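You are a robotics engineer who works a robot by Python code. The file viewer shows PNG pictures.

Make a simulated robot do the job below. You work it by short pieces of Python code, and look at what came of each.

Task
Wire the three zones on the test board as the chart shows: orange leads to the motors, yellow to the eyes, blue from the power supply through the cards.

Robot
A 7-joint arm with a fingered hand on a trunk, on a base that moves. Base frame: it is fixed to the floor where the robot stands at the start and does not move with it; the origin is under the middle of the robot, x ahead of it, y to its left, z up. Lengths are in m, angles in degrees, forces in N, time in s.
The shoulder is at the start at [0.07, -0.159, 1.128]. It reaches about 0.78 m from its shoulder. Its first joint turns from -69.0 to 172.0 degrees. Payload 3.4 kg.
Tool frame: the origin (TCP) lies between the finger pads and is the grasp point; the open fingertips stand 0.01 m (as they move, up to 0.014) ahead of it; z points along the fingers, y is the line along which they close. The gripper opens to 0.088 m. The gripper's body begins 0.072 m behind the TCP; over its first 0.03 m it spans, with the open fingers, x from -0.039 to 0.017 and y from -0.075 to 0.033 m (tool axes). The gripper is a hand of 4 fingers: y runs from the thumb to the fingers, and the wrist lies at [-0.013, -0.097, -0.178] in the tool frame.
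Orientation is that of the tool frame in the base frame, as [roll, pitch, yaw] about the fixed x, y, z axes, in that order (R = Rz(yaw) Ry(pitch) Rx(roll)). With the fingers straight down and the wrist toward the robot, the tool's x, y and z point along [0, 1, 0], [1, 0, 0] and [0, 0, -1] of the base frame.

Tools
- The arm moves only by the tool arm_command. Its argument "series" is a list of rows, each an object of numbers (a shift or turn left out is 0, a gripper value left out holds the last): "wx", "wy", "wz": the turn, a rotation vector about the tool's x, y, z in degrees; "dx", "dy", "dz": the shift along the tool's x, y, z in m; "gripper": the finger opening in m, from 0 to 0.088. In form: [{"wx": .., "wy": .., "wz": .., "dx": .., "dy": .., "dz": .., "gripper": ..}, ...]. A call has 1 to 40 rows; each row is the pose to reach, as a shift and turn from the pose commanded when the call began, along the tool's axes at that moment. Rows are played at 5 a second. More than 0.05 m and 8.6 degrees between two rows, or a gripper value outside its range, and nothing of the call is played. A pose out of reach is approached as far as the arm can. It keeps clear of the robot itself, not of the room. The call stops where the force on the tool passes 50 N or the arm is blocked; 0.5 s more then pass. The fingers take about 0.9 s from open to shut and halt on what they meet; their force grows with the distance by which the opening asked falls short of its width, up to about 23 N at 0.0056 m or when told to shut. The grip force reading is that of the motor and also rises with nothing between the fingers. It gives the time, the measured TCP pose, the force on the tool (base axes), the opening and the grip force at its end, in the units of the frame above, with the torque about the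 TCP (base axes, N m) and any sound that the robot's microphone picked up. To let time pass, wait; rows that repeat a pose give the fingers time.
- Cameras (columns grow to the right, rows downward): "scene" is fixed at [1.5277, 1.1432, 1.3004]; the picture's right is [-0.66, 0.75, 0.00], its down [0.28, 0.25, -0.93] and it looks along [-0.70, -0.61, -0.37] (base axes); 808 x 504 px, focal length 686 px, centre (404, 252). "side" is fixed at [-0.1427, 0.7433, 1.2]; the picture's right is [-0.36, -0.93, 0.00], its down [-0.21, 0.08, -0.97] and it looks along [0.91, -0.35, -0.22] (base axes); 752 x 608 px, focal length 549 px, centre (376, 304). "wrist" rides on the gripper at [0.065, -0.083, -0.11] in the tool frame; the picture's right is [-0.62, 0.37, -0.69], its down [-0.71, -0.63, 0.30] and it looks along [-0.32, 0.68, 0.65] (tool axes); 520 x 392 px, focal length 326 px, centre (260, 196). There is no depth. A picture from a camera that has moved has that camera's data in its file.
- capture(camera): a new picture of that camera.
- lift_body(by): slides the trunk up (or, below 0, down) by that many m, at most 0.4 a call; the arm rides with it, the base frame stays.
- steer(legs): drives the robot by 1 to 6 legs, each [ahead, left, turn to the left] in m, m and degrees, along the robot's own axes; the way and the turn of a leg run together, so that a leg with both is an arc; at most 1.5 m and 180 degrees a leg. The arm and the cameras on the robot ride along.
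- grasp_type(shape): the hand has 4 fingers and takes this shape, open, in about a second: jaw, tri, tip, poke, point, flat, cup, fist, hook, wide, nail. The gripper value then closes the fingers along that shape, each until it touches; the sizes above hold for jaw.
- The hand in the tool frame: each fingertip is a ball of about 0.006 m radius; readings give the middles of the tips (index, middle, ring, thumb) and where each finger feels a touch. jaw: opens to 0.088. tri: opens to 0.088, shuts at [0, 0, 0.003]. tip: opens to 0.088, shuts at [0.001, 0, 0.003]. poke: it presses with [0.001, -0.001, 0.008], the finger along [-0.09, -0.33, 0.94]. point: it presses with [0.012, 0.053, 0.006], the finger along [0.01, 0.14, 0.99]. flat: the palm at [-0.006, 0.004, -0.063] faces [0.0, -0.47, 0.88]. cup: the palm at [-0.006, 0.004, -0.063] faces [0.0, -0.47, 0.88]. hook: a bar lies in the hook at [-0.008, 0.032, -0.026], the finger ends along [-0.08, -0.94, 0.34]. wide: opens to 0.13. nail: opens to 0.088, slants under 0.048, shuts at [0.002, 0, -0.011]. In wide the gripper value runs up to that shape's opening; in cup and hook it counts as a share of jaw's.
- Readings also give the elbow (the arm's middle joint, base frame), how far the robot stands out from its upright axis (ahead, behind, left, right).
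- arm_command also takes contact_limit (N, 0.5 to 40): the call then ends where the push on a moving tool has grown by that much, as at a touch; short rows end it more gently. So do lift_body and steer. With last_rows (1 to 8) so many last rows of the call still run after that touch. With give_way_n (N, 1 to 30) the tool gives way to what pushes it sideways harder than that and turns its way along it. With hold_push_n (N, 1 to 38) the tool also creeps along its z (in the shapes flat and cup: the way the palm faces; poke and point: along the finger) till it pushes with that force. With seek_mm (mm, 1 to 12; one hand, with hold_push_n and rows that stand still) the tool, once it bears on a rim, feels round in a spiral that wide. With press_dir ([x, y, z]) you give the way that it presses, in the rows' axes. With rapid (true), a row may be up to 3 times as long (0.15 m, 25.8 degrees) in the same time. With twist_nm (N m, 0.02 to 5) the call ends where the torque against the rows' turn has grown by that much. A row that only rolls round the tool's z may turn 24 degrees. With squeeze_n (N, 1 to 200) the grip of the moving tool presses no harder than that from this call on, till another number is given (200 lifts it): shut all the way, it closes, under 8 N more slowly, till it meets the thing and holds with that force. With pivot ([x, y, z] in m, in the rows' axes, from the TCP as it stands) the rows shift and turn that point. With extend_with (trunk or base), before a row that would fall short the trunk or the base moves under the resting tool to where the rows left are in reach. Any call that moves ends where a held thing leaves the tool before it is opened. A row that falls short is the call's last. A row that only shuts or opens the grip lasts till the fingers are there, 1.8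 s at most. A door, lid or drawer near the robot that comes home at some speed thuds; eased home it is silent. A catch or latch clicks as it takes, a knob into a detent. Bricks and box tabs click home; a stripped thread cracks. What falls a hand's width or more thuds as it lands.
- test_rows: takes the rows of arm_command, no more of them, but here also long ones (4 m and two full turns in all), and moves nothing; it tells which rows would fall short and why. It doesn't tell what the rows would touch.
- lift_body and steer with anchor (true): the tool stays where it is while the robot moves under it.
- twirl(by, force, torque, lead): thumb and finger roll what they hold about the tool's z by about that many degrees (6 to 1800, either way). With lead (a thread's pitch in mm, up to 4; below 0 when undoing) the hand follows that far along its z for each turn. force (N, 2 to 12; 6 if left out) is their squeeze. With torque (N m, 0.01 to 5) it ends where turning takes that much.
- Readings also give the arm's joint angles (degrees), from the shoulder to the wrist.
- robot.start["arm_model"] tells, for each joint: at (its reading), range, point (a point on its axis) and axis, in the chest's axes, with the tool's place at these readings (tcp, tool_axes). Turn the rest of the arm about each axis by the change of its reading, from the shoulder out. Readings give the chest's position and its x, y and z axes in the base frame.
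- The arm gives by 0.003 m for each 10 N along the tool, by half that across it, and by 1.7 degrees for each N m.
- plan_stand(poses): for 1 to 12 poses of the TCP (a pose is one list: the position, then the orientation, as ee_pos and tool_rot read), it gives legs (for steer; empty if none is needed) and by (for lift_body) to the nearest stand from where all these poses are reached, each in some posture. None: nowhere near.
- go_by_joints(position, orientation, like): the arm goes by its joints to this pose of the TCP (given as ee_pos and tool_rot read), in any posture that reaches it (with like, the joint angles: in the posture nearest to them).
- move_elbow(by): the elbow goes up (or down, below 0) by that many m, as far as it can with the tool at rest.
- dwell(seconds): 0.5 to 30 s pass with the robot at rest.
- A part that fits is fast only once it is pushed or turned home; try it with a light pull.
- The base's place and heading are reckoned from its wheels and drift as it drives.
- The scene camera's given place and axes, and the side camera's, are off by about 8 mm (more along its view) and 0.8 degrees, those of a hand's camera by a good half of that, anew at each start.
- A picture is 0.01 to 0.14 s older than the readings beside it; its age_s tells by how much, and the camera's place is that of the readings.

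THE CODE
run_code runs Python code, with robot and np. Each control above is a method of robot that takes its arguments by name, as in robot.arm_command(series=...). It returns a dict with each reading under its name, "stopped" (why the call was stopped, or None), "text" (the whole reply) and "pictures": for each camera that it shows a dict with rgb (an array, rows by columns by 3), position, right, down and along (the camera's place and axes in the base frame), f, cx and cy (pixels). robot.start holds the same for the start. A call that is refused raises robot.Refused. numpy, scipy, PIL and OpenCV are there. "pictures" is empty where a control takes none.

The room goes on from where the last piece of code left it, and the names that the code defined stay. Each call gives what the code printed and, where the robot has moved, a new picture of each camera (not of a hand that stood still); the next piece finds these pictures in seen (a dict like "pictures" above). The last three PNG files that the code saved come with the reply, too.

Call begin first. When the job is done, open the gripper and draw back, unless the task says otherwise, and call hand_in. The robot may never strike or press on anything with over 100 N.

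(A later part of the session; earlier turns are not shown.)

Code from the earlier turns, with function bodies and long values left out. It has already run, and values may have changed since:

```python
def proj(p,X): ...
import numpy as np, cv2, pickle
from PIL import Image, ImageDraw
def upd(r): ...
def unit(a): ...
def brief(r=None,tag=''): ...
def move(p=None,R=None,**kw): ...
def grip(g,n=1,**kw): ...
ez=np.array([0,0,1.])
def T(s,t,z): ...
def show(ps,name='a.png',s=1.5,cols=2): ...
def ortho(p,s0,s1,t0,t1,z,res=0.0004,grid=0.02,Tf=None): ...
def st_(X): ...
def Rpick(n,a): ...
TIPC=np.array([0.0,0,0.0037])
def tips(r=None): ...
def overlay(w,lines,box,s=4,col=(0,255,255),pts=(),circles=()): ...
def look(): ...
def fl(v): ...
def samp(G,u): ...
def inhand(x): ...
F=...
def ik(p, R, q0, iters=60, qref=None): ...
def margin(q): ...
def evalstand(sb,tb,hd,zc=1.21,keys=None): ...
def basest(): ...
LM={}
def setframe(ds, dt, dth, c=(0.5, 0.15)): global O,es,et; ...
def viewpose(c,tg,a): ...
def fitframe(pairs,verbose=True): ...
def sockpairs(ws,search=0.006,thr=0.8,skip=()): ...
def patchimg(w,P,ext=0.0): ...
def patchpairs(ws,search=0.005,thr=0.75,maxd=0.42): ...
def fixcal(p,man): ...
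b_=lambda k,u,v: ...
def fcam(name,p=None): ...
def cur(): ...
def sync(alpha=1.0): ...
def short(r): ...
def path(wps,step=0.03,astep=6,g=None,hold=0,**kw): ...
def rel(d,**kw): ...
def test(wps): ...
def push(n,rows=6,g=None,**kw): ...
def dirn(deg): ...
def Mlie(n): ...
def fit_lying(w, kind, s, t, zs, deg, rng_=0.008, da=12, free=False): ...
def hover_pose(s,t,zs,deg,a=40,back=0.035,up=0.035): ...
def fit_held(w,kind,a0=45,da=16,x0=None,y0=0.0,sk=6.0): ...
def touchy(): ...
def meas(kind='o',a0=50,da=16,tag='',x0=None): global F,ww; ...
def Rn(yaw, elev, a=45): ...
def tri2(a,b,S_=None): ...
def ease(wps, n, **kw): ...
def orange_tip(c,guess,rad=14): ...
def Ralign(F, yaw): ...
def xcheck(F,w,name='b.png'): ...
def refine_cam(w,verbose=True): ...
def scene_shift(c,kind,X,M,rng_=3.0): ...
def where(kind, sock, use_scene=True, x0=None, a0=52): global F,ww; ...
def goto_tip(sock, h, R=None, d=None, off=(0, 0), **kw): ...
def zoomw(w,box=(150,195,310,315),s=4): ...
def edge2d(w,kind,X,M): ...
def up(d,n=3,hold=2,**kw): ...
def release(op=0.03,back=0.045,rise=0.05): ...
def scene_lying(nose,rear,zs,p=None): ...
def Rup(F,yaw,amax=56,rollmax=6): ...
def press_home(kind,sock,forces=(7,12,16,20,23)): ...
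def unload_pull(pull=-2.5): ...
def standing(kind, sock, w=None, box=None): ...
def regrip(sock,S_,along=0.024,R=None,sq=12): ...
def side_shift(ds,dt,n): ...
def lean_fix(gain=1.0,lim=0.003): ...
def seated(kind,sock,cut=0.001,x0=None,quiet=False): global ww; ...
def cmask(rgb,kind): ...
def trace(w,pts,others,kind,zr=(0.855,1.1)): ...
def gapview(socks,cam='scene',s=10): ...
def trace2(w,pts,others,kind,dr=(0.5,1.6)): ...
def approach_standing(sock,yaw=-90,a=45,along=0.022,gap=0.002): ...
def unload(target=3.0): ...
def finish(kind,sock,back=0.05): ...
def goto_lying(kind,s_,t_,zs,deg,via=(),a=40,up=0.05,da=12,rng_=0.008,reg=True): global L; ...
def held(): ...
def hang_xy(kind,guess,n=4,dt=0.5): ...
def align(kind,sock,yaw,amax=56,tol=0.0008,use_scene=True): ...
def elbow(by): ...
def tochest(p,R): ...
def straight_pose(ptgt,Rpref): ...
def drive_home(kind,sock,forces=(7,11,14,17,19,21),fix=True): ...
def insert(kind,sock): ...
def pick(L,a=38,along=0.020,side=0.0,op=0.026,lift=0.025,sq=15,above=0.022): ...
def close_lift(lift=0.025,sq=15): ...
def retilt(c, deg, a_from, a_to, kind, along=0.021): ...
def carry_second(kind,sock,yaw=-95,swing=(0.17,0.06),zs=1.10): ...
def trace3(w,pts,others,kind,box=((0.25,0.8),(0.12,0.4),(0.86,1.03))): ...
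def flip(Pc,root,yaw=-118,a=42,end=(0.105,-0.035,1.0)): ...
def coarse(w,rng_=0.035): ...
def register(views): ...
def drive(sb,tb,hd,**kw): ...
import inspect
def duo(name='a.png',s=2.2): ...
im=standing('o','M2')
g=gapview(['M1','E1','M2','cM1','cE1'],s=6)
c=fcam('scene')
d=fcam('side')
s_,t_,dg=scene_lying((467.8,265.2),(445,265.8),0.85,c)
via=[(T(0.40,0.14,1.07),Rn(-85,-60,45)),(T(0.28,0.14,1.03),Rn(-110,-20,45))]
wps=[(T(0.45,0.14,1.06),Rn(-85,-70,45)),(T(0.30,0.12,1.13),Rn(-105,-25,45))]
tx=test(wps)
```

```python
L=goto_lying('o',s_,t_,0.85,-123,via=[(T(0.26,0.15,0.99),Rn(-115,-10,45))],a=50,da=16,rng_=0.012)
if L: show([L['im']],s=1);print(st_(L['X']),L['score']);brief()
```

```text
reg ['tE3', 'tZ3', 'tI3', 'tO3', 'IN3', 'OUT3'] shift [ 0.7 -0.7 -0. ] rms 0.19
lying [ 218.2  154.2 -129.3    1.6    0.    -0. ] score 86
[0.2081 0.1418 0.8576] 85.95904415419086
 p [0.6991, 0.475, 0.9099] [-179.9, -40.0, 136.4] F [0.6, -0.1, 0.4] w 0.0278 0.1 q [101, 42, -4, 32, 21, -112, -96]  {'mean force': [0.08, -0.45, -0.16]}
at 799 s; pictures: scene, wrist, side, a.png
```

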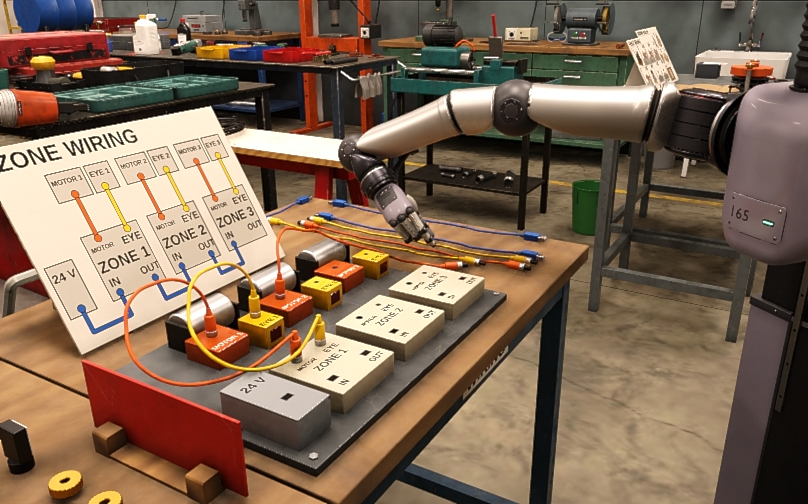

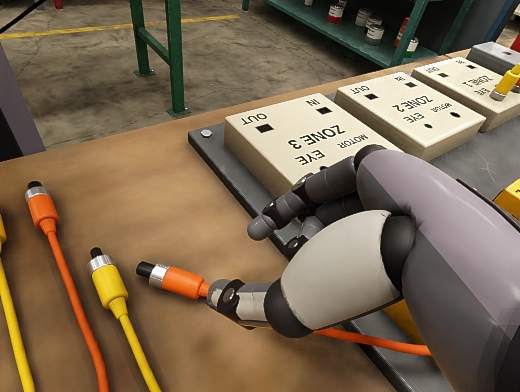

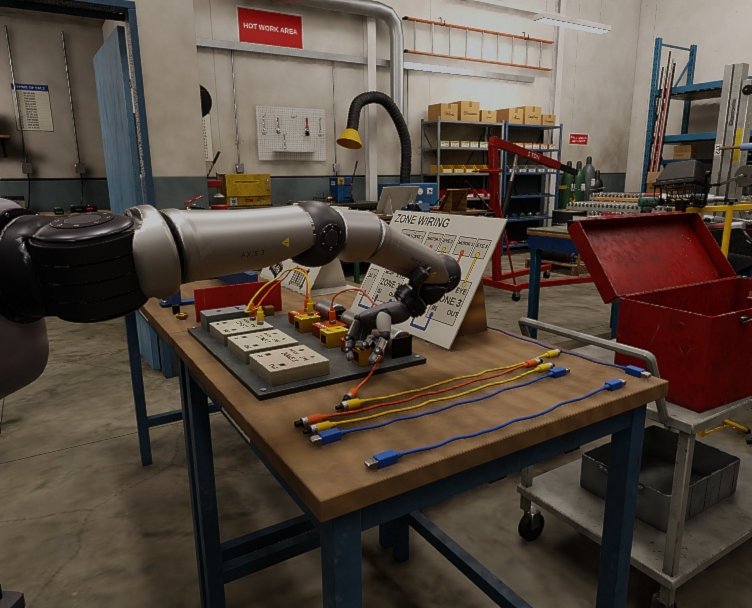

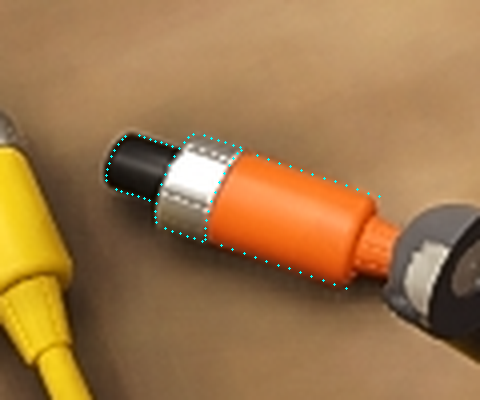

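```python
ok=False
for a_ in (44,46,48):
    R=Rpick(unit(L['n']*[1,1,0]),a_);cc=L['X']-0.021*L['n']
    tx=test([(cc-R@TIPC+0.022*ez,R),(cc-R@TIPC,R),(cc-R@TIPC+0.026*ez,R)]);print(a_,tx[:100])
    if tx=='ok': break
if tx=='ok':
    ok=pick(L,a=a_,along=0.021,sq=15);print(ok)
    if ok: meas('o',a0=a_+2)
```

```text
44 ok
down [-0.0012  0.0002] [0.3, -0.26, 1.69] [True, False, False, True]
lifted 0.0032 6.6 [[0.0001, 0.0081, 0.0036], None, None, [-0.0008, -0.0053, 0.003]]
True
 [46.6  5.7  1.1 18.8 -2.5  1. ] 92 tip [0.2018 0.1367 0.8818] n s,t,z [-0.705 -0.707  0.045]
at 810 s; pictures: scene, wrist, side
```

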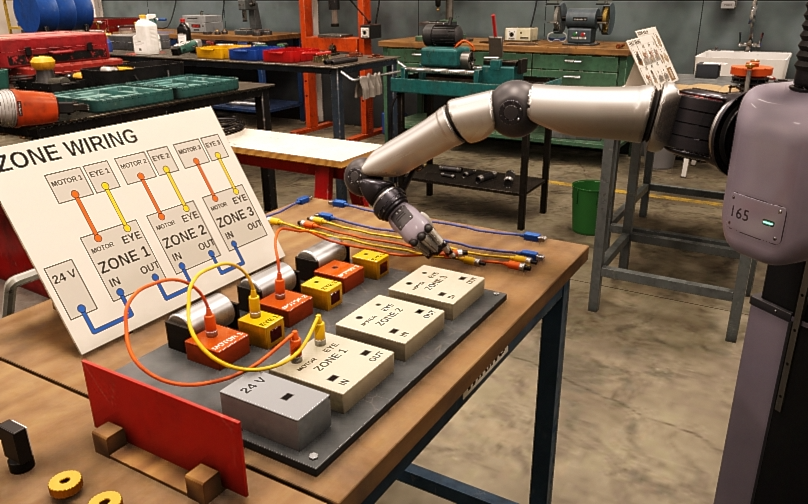

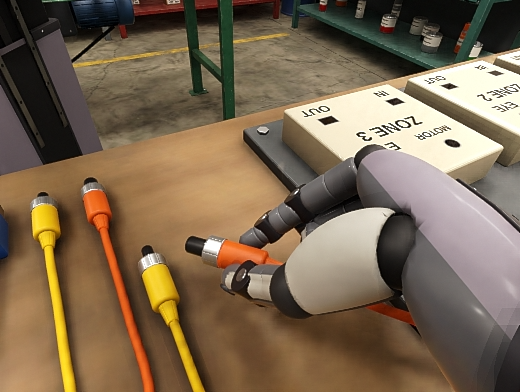

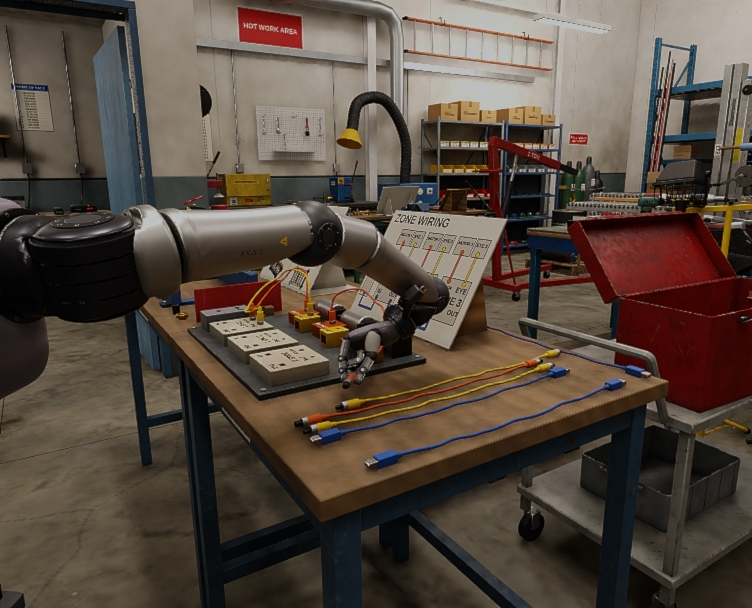

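```python
a=F['x'][0]
r=upd(robot.lift_body(by=0.1));sync();print(st_(cur()[0]),held(),r['stopped'])
wA=[(T(0.28,0.16,1.05),Rn(-115,-15,a)),(T(0.39,0.20,1.19),Rn(-98,-45,a)),(T(0.527,0.25,1.27),Rn(-90,-55,a))]
wB=[(T(0.65,0.27,1.21),Rn(-85,-60,a)),(T(0.67,0.26,1.12),Rn(-85,-65,a))]
Ri=Rup(F,-95)
wC=[(T(0.63,0.17,1.08),Rn(-90,-70,a)),(T(0.54,0.13,1.02),Ri),(T(*LM['cM2'])+0.03*ez-Ri@F['tip'],Ri)]
print(test(wA),test(wA+wB),test(wA+wB+wC))
if test(wA)=='ok':
    r=ease(wA,30,hold=2,);print(held());brief()
```

```text
[0.2228 0.1589 0.9833] True None
would fall short: row 3 (row 3: the arm is stretched; short by 0.014 m and 1.0 degrees; no clear posture reaches the last pose from here; it does with the base 0.1 m ahead and 0.0 to the left; it does with the tool turned by [7.0, -29.0, 6.0] degrees about the base axes; with extend_with the robot looks for a place from which the rows are in reach)
 would fall short: row 3, 4, 5 (row 3: the arm is stretched; short by 0.014 m and 1.0 degrees; no clear posture reaches the last pose from here; it does with the base 0.1 m ahead and 0.0 to the left; with extend_with the robot looks for a place from which the rows are in reach)
 would fall short: row 3, 4, 5, 6 (row 3: the arm is stretched; short by 0.014 m and 1.0 degrees; another posture of the arm reaches the last pose; with extend_with the robot looks for a place from which the rows are in reach)
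at 811 s; pictures: scene, wrist, side
```

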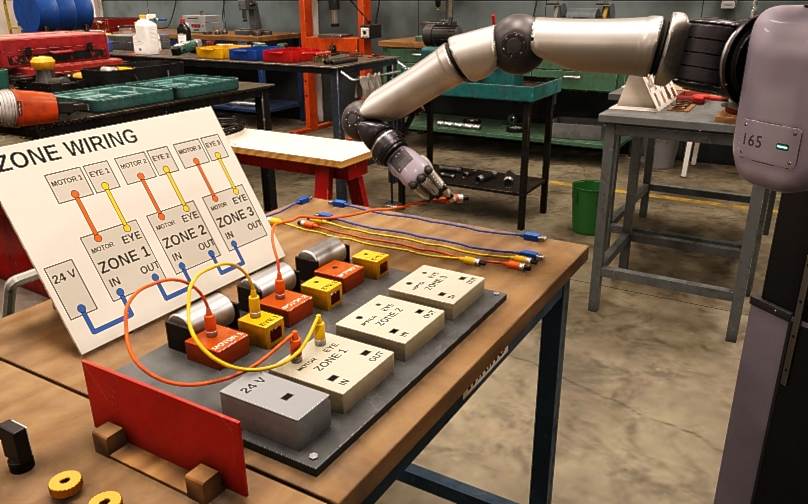

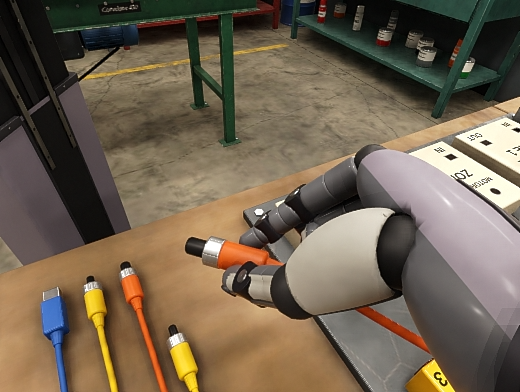

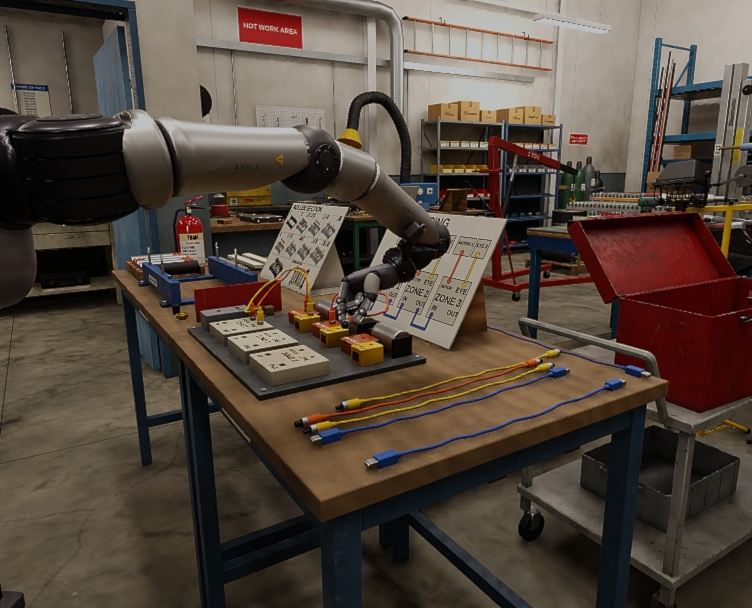

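```python
wA=[(T(0.28,0.16,1.05),Rn(-115,-15,a)),(T(0.39,0.19,1.17),Rn(-95,-50,a)),(T(0.527,0.24,1.25),Rn(-80,-85,a))]
wB=[(T(0.64,0.26,1.19),Rn(-70,-88,a)),(T(0.66,0.26,1.11),Rn(-70,-88,a))]
wC=[(T(0.63,0.17,1.08),Rn(-80,-88,a)),(T(0.54,0.13,1.02),Ri),(T(*LM['cM2'])+0.03*ez-Ri@F['tip'],Ri)]
print(test(wA),test(wA+wB),test(wA+wB+wC))
```

```text
ok would fall short: row 4, 5 (row 4: the arm is stretched; short by 0.015 m and 1.0 degrees; no clear posture reaches the last pose from here; it does with the base 0.1 m ahead and 0.0 to the left; it does with the tool turned by [-2.0, -21.0, 21.0] degrees about the base axes; with extend_with the robot looks for a place from which the rows are in reach)
 would fall short: row 4, 5, 8 (row 4: the arm is stretched; short by 0.015 m and 1.0 degrees; another posture of the arm reaches the last pose; with extend_with the robot looks for a place from which the rows are in reach)
at 811 s; pictures: scene, wrist, side
```

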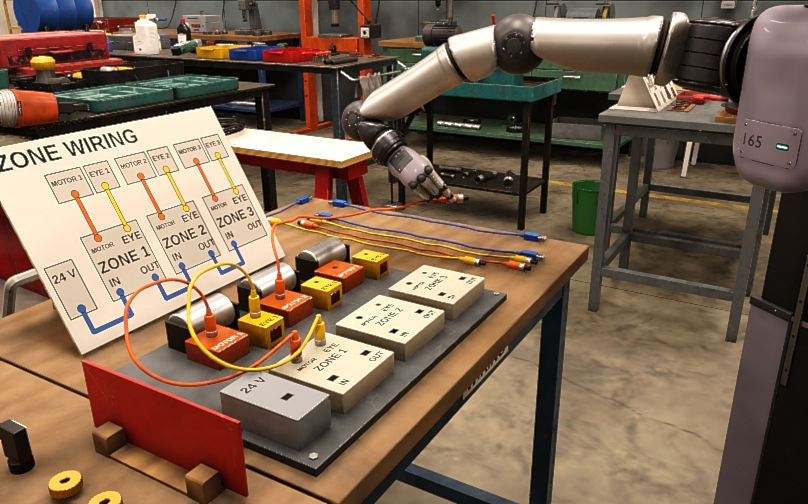

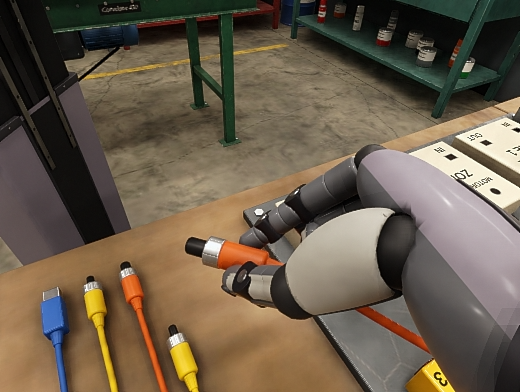

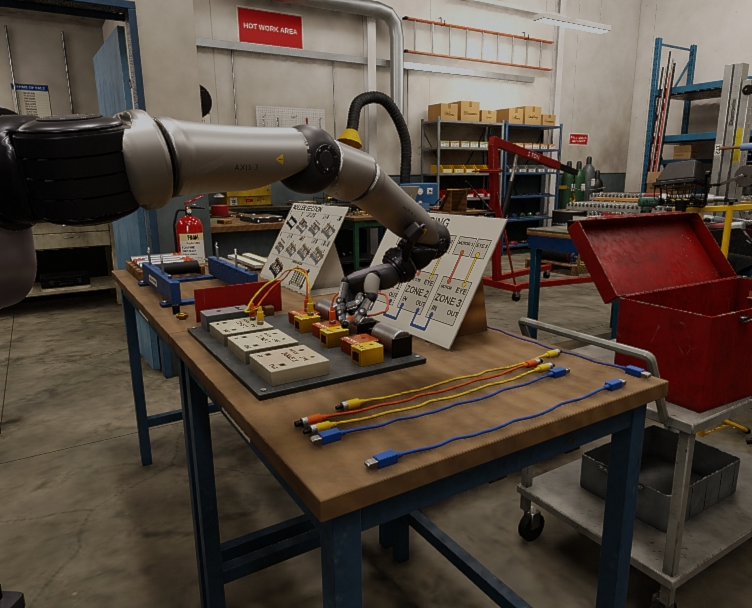

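```python
r=ease(wA,34,hold=2);print(held());elbow(0.25);sync();brief()
for yw in(-70,-90,-105):
    wB=[(T(0.62,0.24,1.19),Rn(yw,-88,a)),(T(0.65,0.25,1.10),Rn(yw,-90,a))]
    print(yw,test(wB)[:120])
```

```text
True
elbow [0.6518, 0.769, 1.4322] [145, -3, -16, 71, 12, -23, -55] 
 p [0.9914, 0.4944, 1.2512] [-180.0, 41.4, 93.8] F [-0.6, -1.2, 0.1] w 0.0032 6.7 q [146, -4, -17, 71, 12, -24, -55]  {'touch': [[-0.0006, 0.0077, 0.0039], None, None, [-0.0013, -0.0059, 0.0031]], 'out of reach, approached as far as the arm can': 'row 1'}
-70 would fall short: row 2 (row 2: the arm is stretched; short by 0.013 m and 0.0 degrees; no clear posture reaches the las
-90 ok
-105 ok
at 820 s; pictures: scene, wrist, side
```

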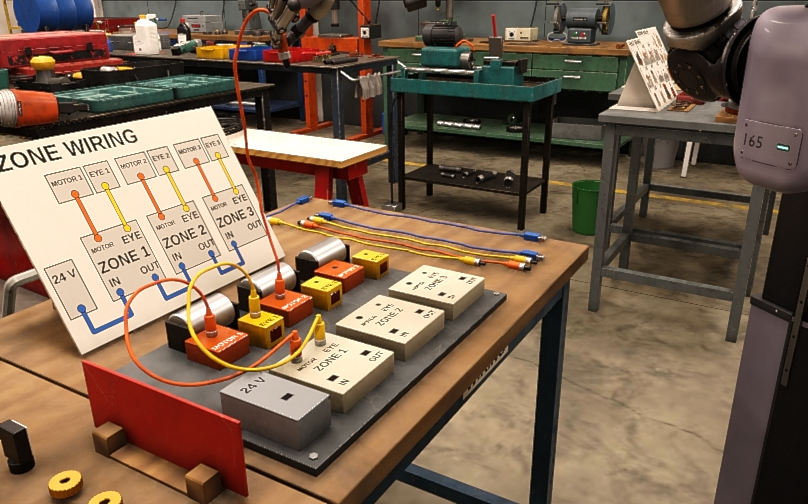

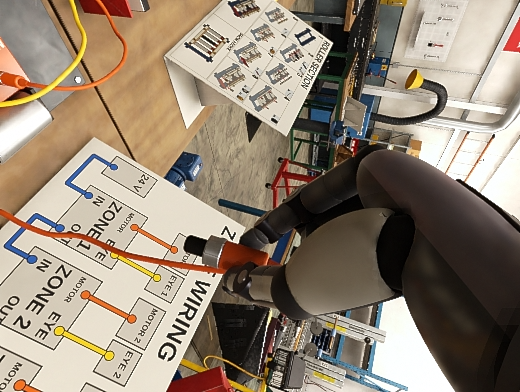

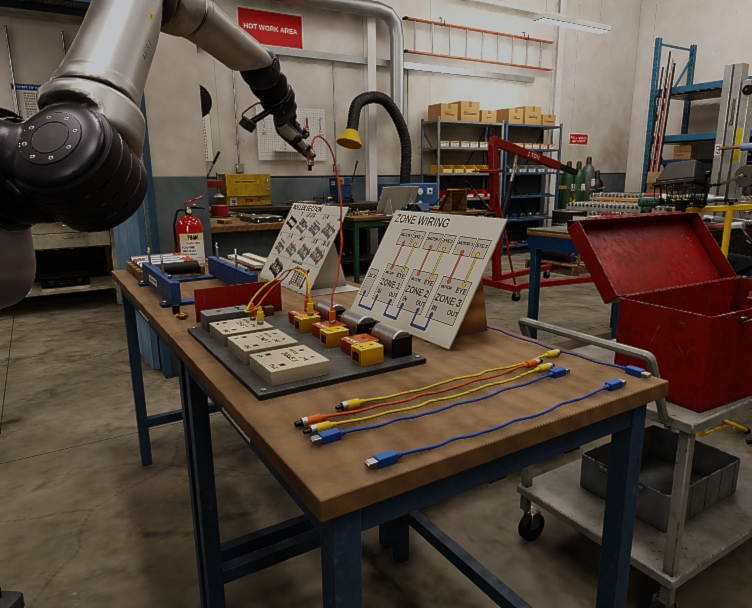

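```python
wB=[(T(0.62,0.24,1.19),Rn(-90,-88,a)),(T(0.65,0.25,1.10),Rn(-90,-90,a))]
r=ease(wB,18,hold=3);print(held());brief()
```

```text
True
 p [1.1133, 0.5104, 1.0986] [-179.7, 46.9, 103.8] F [-0.7, 0.2, -0.5] w 0.0025 7.2 q [112, -4, -14, 42, 10, -15, -54]  {'mean force': [0.05, 0.39, -0.22], 'touch': [[0.0002, 0.0076, 0.0037], None, None, [-0.0027, -0.0063, 0.0024]]}
at 824 s; pictures: scene, wrist, side
```

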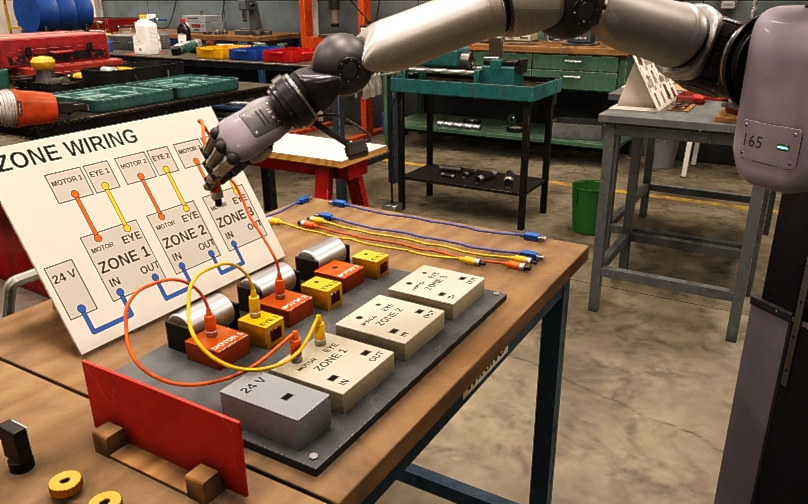

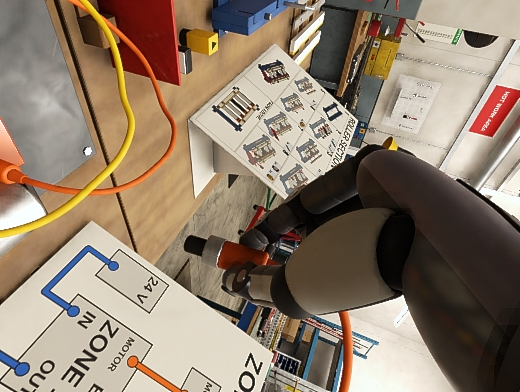

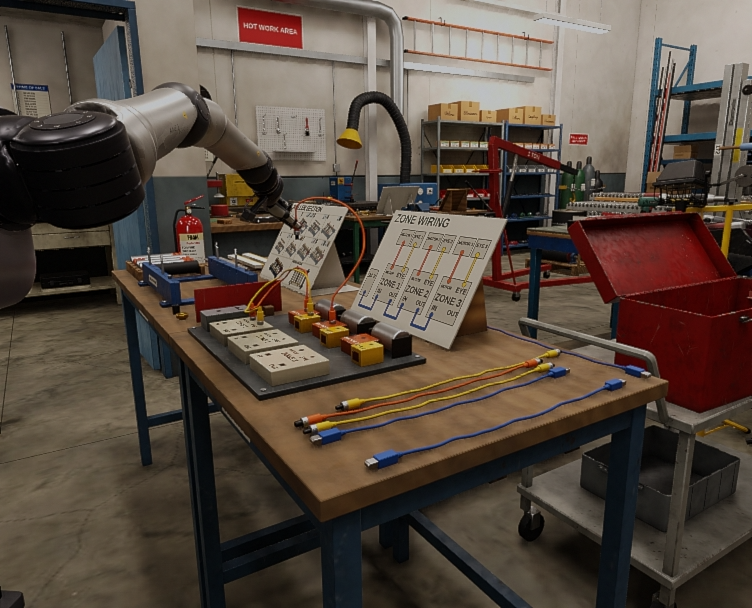

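```python
meas('o',x0=F['x'],a0=F['x'][0]);Ri=Rup(F,-95)
wC=[(T(0.62,0.18,1.07),Rn(-92,-90,a)),(T(0.545,0.14,1.035),Ri)]
wD=[(T(*LM['cM2'])+0.03*ez-Ri@F['tip'],Ri)]
tx=test(wC+wD+[(T(*LM['cM2'])-0.012*ez-Ri@F['tip'],Ri)]);print(tx)
if tx=='ok':
    r=ease(wC,18,hold=3);print(held());brief()
```

```text
[53.1  8.2  0.8 18.5 -3.   0.6] 99 tip [0.6461 0.2544 1.0678] n s,t,z [-0.147 -0.108 -0.983]
ok
True
 p [0.9853, 0.5943, 1.0346] [170.9, 52.7, 101.2] F [0.5, 0.3, -0.1] w 0.0025 7.1 q [134, -8, -4, 106, 4, 37, -55]  {'mean force': [0.21, -0.01, -0.12], 'touch': [[0.0002, 0.008, 0.0041], None, None, [-0.0026, -0.0061, 0.003]]}
at 828 s; pictures: scene, wrist, side
```

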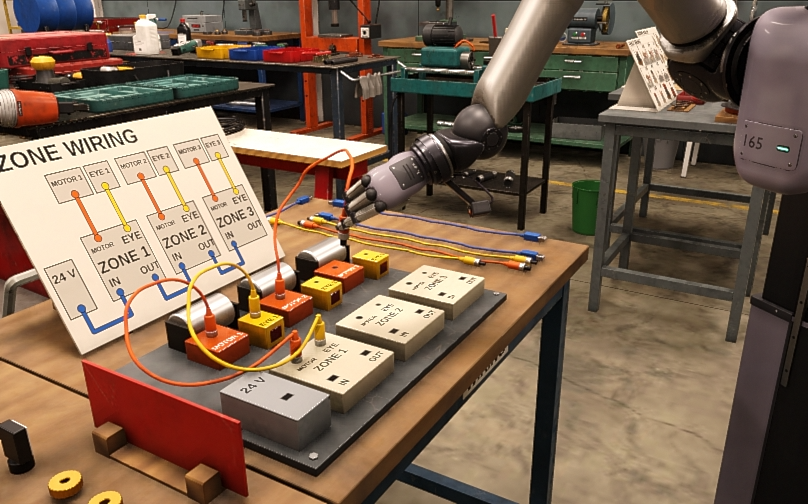

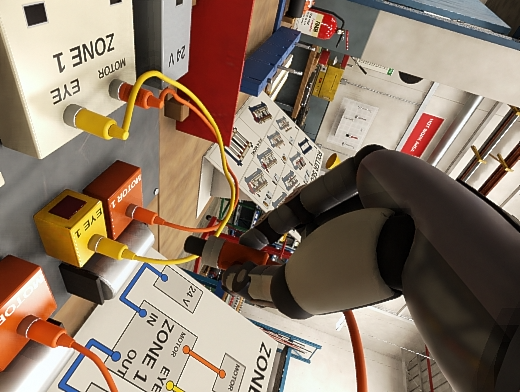

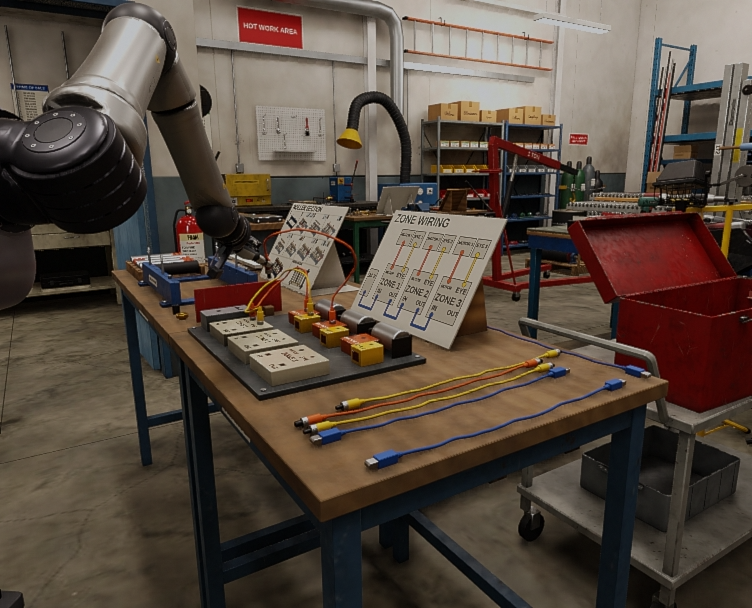

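```python
r=ease(wD,10,hold=3);where('o','cM2',x0=F['x'],a0=F['x'][0])
ok=align('o','cM2',-95);print(ok);brief()
```

```text
reg ['tM2', 'tE2', 'tZ2', 'tI2', 'bM2', 'tM1', 'tE1', 'tZ1', 'tO1', 'cM2', 'cE2', 'IN2', 'IN1', 'OUT1', '24V'] shift [-0.2 -0.7  0.1] rms 0.24
 scene shift [-1.9  0. ] q 1.19
 fit [51.   8.4  0.5 19.  -3.5  1.1] 95 | tip-socket mm [-1.4  1.6 28.7] -> [-0.4  3.  28.4] | lean s,t [-2.6  2.4] | cam z 0.957
 reg ['tM2', 'tE2', 'tZ2', 'tI2', 'bM2', 'tM1', 'tE1', 'tZ1', 'tI1', 'tO1', 'cM2', 'cE2', 'IN2', 'OUT2', 'IN1', 'OUT1', '24V'] shift [-0.  -0.7  0.4] rms 0.68
 scene shift [-2.9 -0.2] q 1.27
 fit [51.4  9.3  2.2 18.2 -3.1  0.5] 88 | tip-socket mm [-1.5 -2.  10.9] -> [-0.   0.1 10.4] | lean s,t [-3.3  0.5] | cam z 0.941
 reg ['tM2', 'tE2', 'tZ2', 'tI2', 'tO2', 'bM2', 'tM1', 'tE1', 'tZ1', 'tI1', 'tO1', 'cM2', 'cE2', 'IN2', 'OUT2', 'IN1', 'OUT1', '24V'] shift [ 0.4 -0.8 -0.2] rms 0.86
 scene shift [-2.2  0. ] q 1.26
 fit [50.7 10.   0.9 18.4 -3.4  0.8] 97 | tip-socket mm [-1.6 -1.1  5.5] -> [-0.4  0.5  5.1] | lean s,t [-4.   1.1] | cam z 0.936
True
 p [0.9613, 0.5918, 0.9265] [170.4, 51.1, 101.4] F [-0.1, 0.0, -0.2] w 0.0025 6.4 q [116, -4, -4, 102, 2, 50, -54]  {'mean force': [-0.16, 0.21, -0.14], 'touch': [[0.0005, 0.0083, 0.0042], None, None, [-0.0018, -0.0064, 0.0032]]}
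at 834 s; pictures: scene, wrist, side, a.png
```

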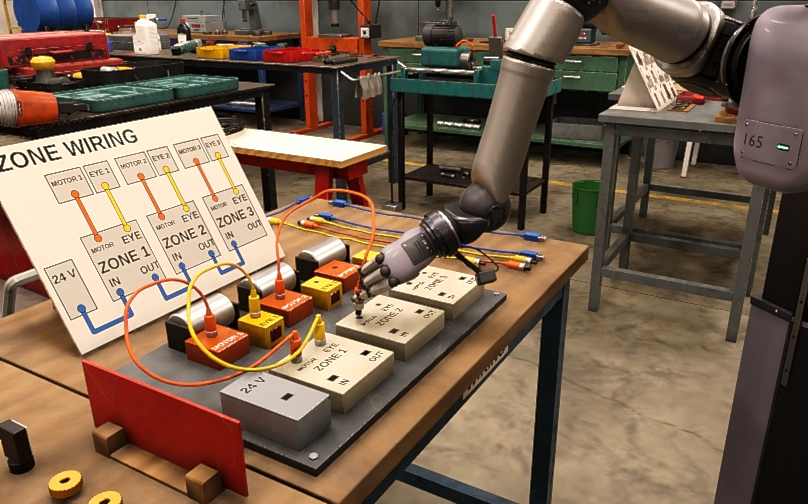

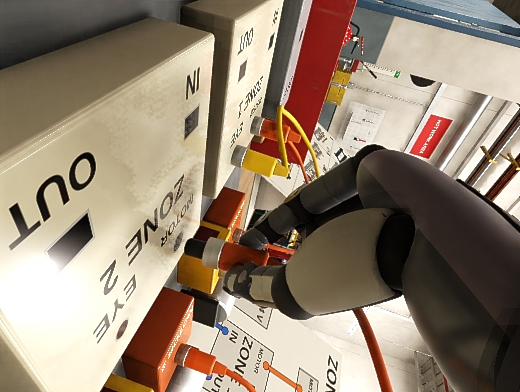

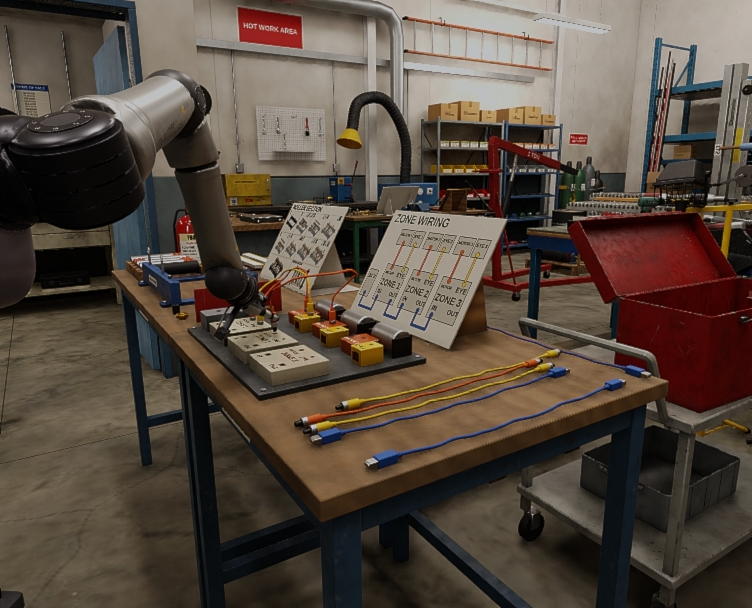

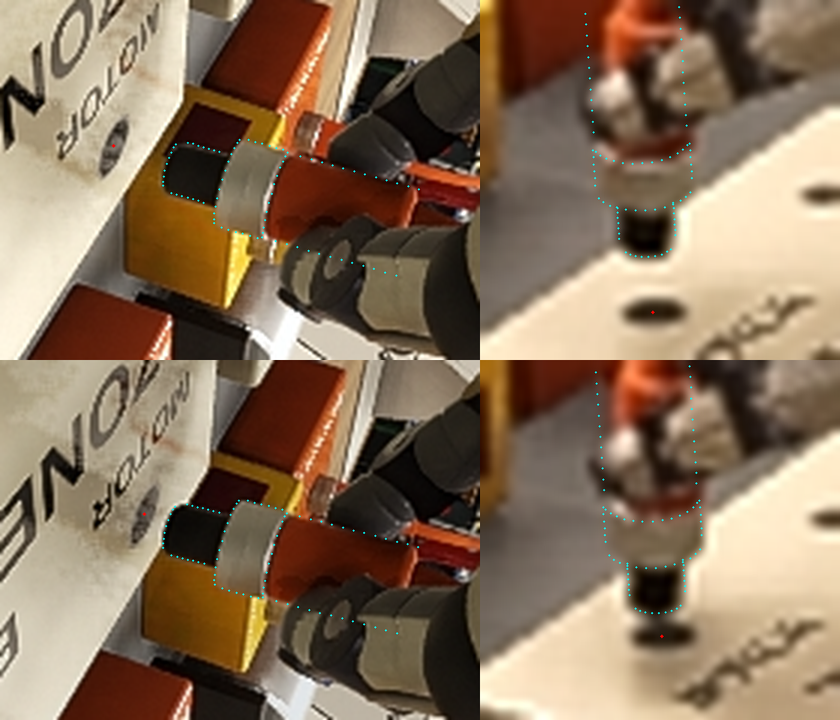

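```python
ok=insert('o','cM2');print(ok)
```

```text
3.5 N [0.14, 0.47, 1.42] 
   fit [47.9 12.6 -0.2 16.  -5.2  1.7] 69 | gap 8.3 off [-0.3 -0.2] | lean [-6.3  3.9]
7 N shift [-2.   1.4] F [ 2.9 -2.4  4.4]  
   fit [49.4 14.3  5.2 12.8 -5.6  1.8] 60 | gap 7.3 off [-0.1 -0.1] | lean [-7.6  2.9]
11 N shift [-2.   0.9] F [ 3.9 -4.1 10.2]  
   fit [53.3 13.9  2.5 12.1 -6.8  2.8] 54 | gap 6.5 off [-0.2 -0.3] | lean [-7.4 -0.8]
14 N shift [-2.  -0.2] F [-1.8 -3.1  2.7]  stopped in row 5: the held thing left the tool; the commanded pose is now the measured one
   fit [ 24.4 -11.7   4.6   7.2   2.3   0.6] 25 | gap 4.4 off [-0.  0.] | lean [18.9 23.9]
False
at 846 s; pictures: scene, wrist, side, a.png
```

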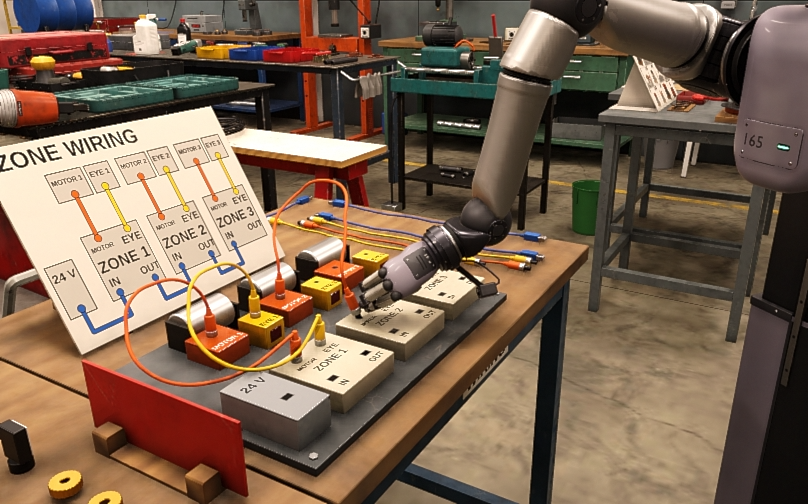

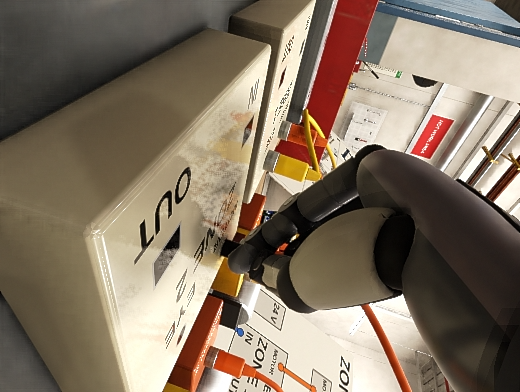

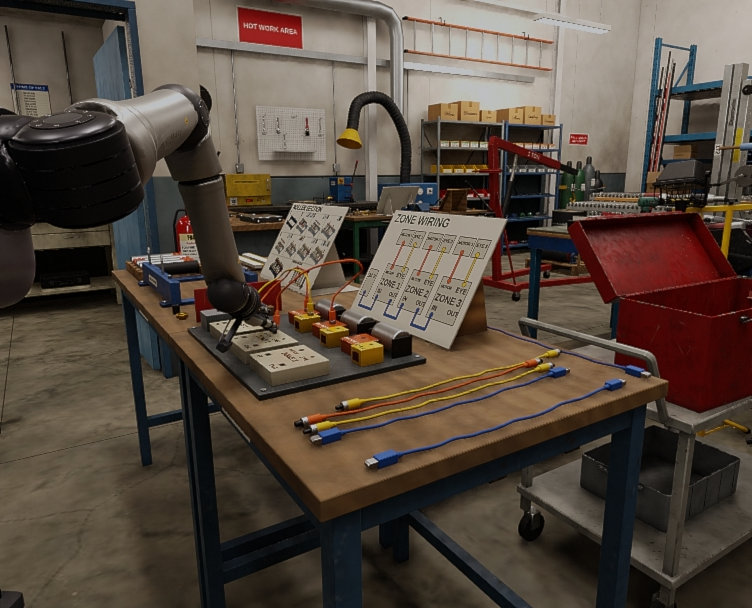

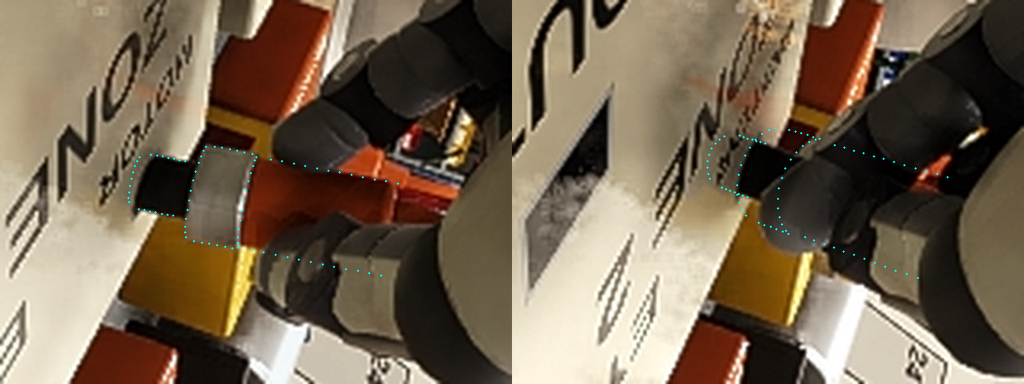

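```python
sync();p,R=cur();h=dirn(-95);print(st_(p),tips())
r=path([(p+0.008*h+0.003*ez,R),(p+0.03*h+0.018*ez,R)],step=0.005,hold=2);grip(0.028,2);brief()
im=standing('o','cM2');c=fcam('scene');d=fcam('side')
u=proj(c,T(*LM['cM2'])+0.02*ez).astype(int);v=proj(d,T(*LM['cM2'])+0.02*ez).astype(int)
show([im,overlay(c,[],(u[0]-40,u[1]-30,u[0]+40,u[1]+30),8),overlay(d,[],(v[0]-40,v[1]-30,v[0]+40,v[1]+30),8)],s=0.8,cols=3)
```

```text
[0.5163 0.138  0.9028] [[0.511  0.1366 0.9   ]
 [0.5077 0.1116 0.9325]
 [0.5041 0.1154 0.9479]
 [0.5185 0.1411 0.908 ]]
 p [0.9463, 0.6186, 0.9206] [170.4, 51.1, 101.3] F [0.6, -0.3, 0.5] w 0.0283 0.1 q [116, -7, -2, 107, 6, 54, -55]  {'mean force': [-0.02, -0.21, -0.08]}
 standing cM2 lean [-11.6   5.1] gap mm 8.7 [ 0.5 -0.3] 31
at 853 s; pictures: scene, wrist, side, a.png
```

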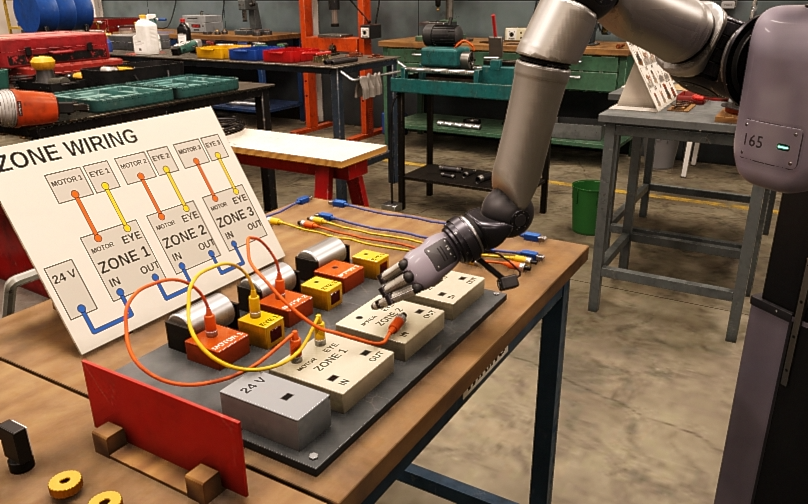

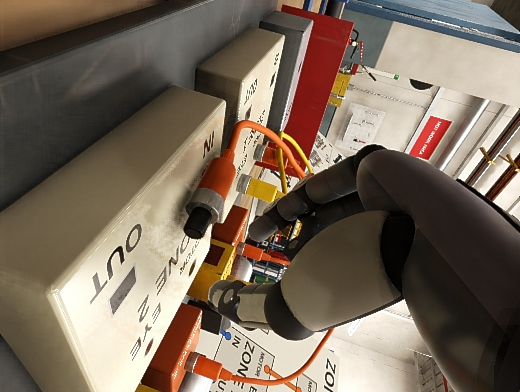

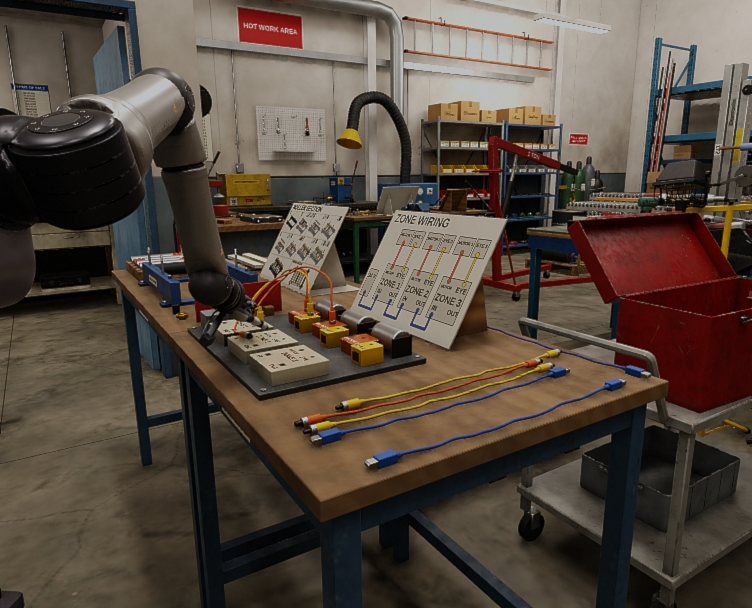

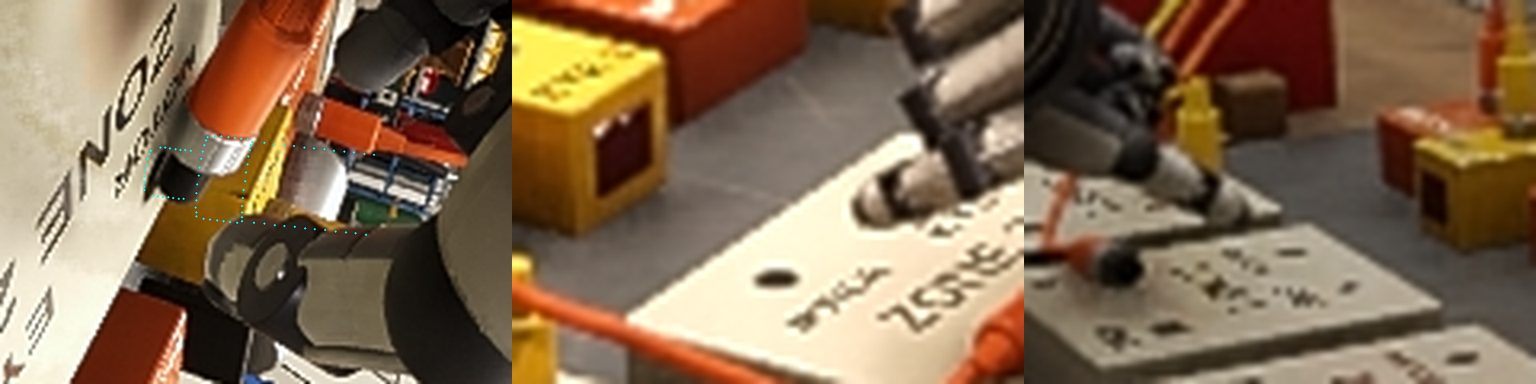

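```python
p,R=cur();r=path([(p+0.05*ez,R)],step=0.01)
pp,RR=viewpose((0.45,0.0,1.13),(0.56,0.13,0.89),55);tx=test([(pp,RR)]);print(tx)
if tx=='ok': move(pp,RR,hold=3)
w=refine_cam(look());c=fcam('scene')
Image.fromarray(ortho(w,0.42,0.70,0.02,0.30,0.897,res=0.0003)).save('a.png')
Image.fromarray(overlay(c,[],(230,220,460,390),5)).save('b.png')
```

```text
ok
 reg ['tM3', 'tI3', 'tM2', 'tE2', 'tZ2', 'tI2', 'tO2', 'tZ1', 'tO1', 'cM3', 'IN3', 'cM2', 'cE2', 'OUT2', 'OUT1'] shift [-0.2 -0.   0.5] rms 0.12
at 858 s; pictures: scene, wrist, side, a.png, b.png
```

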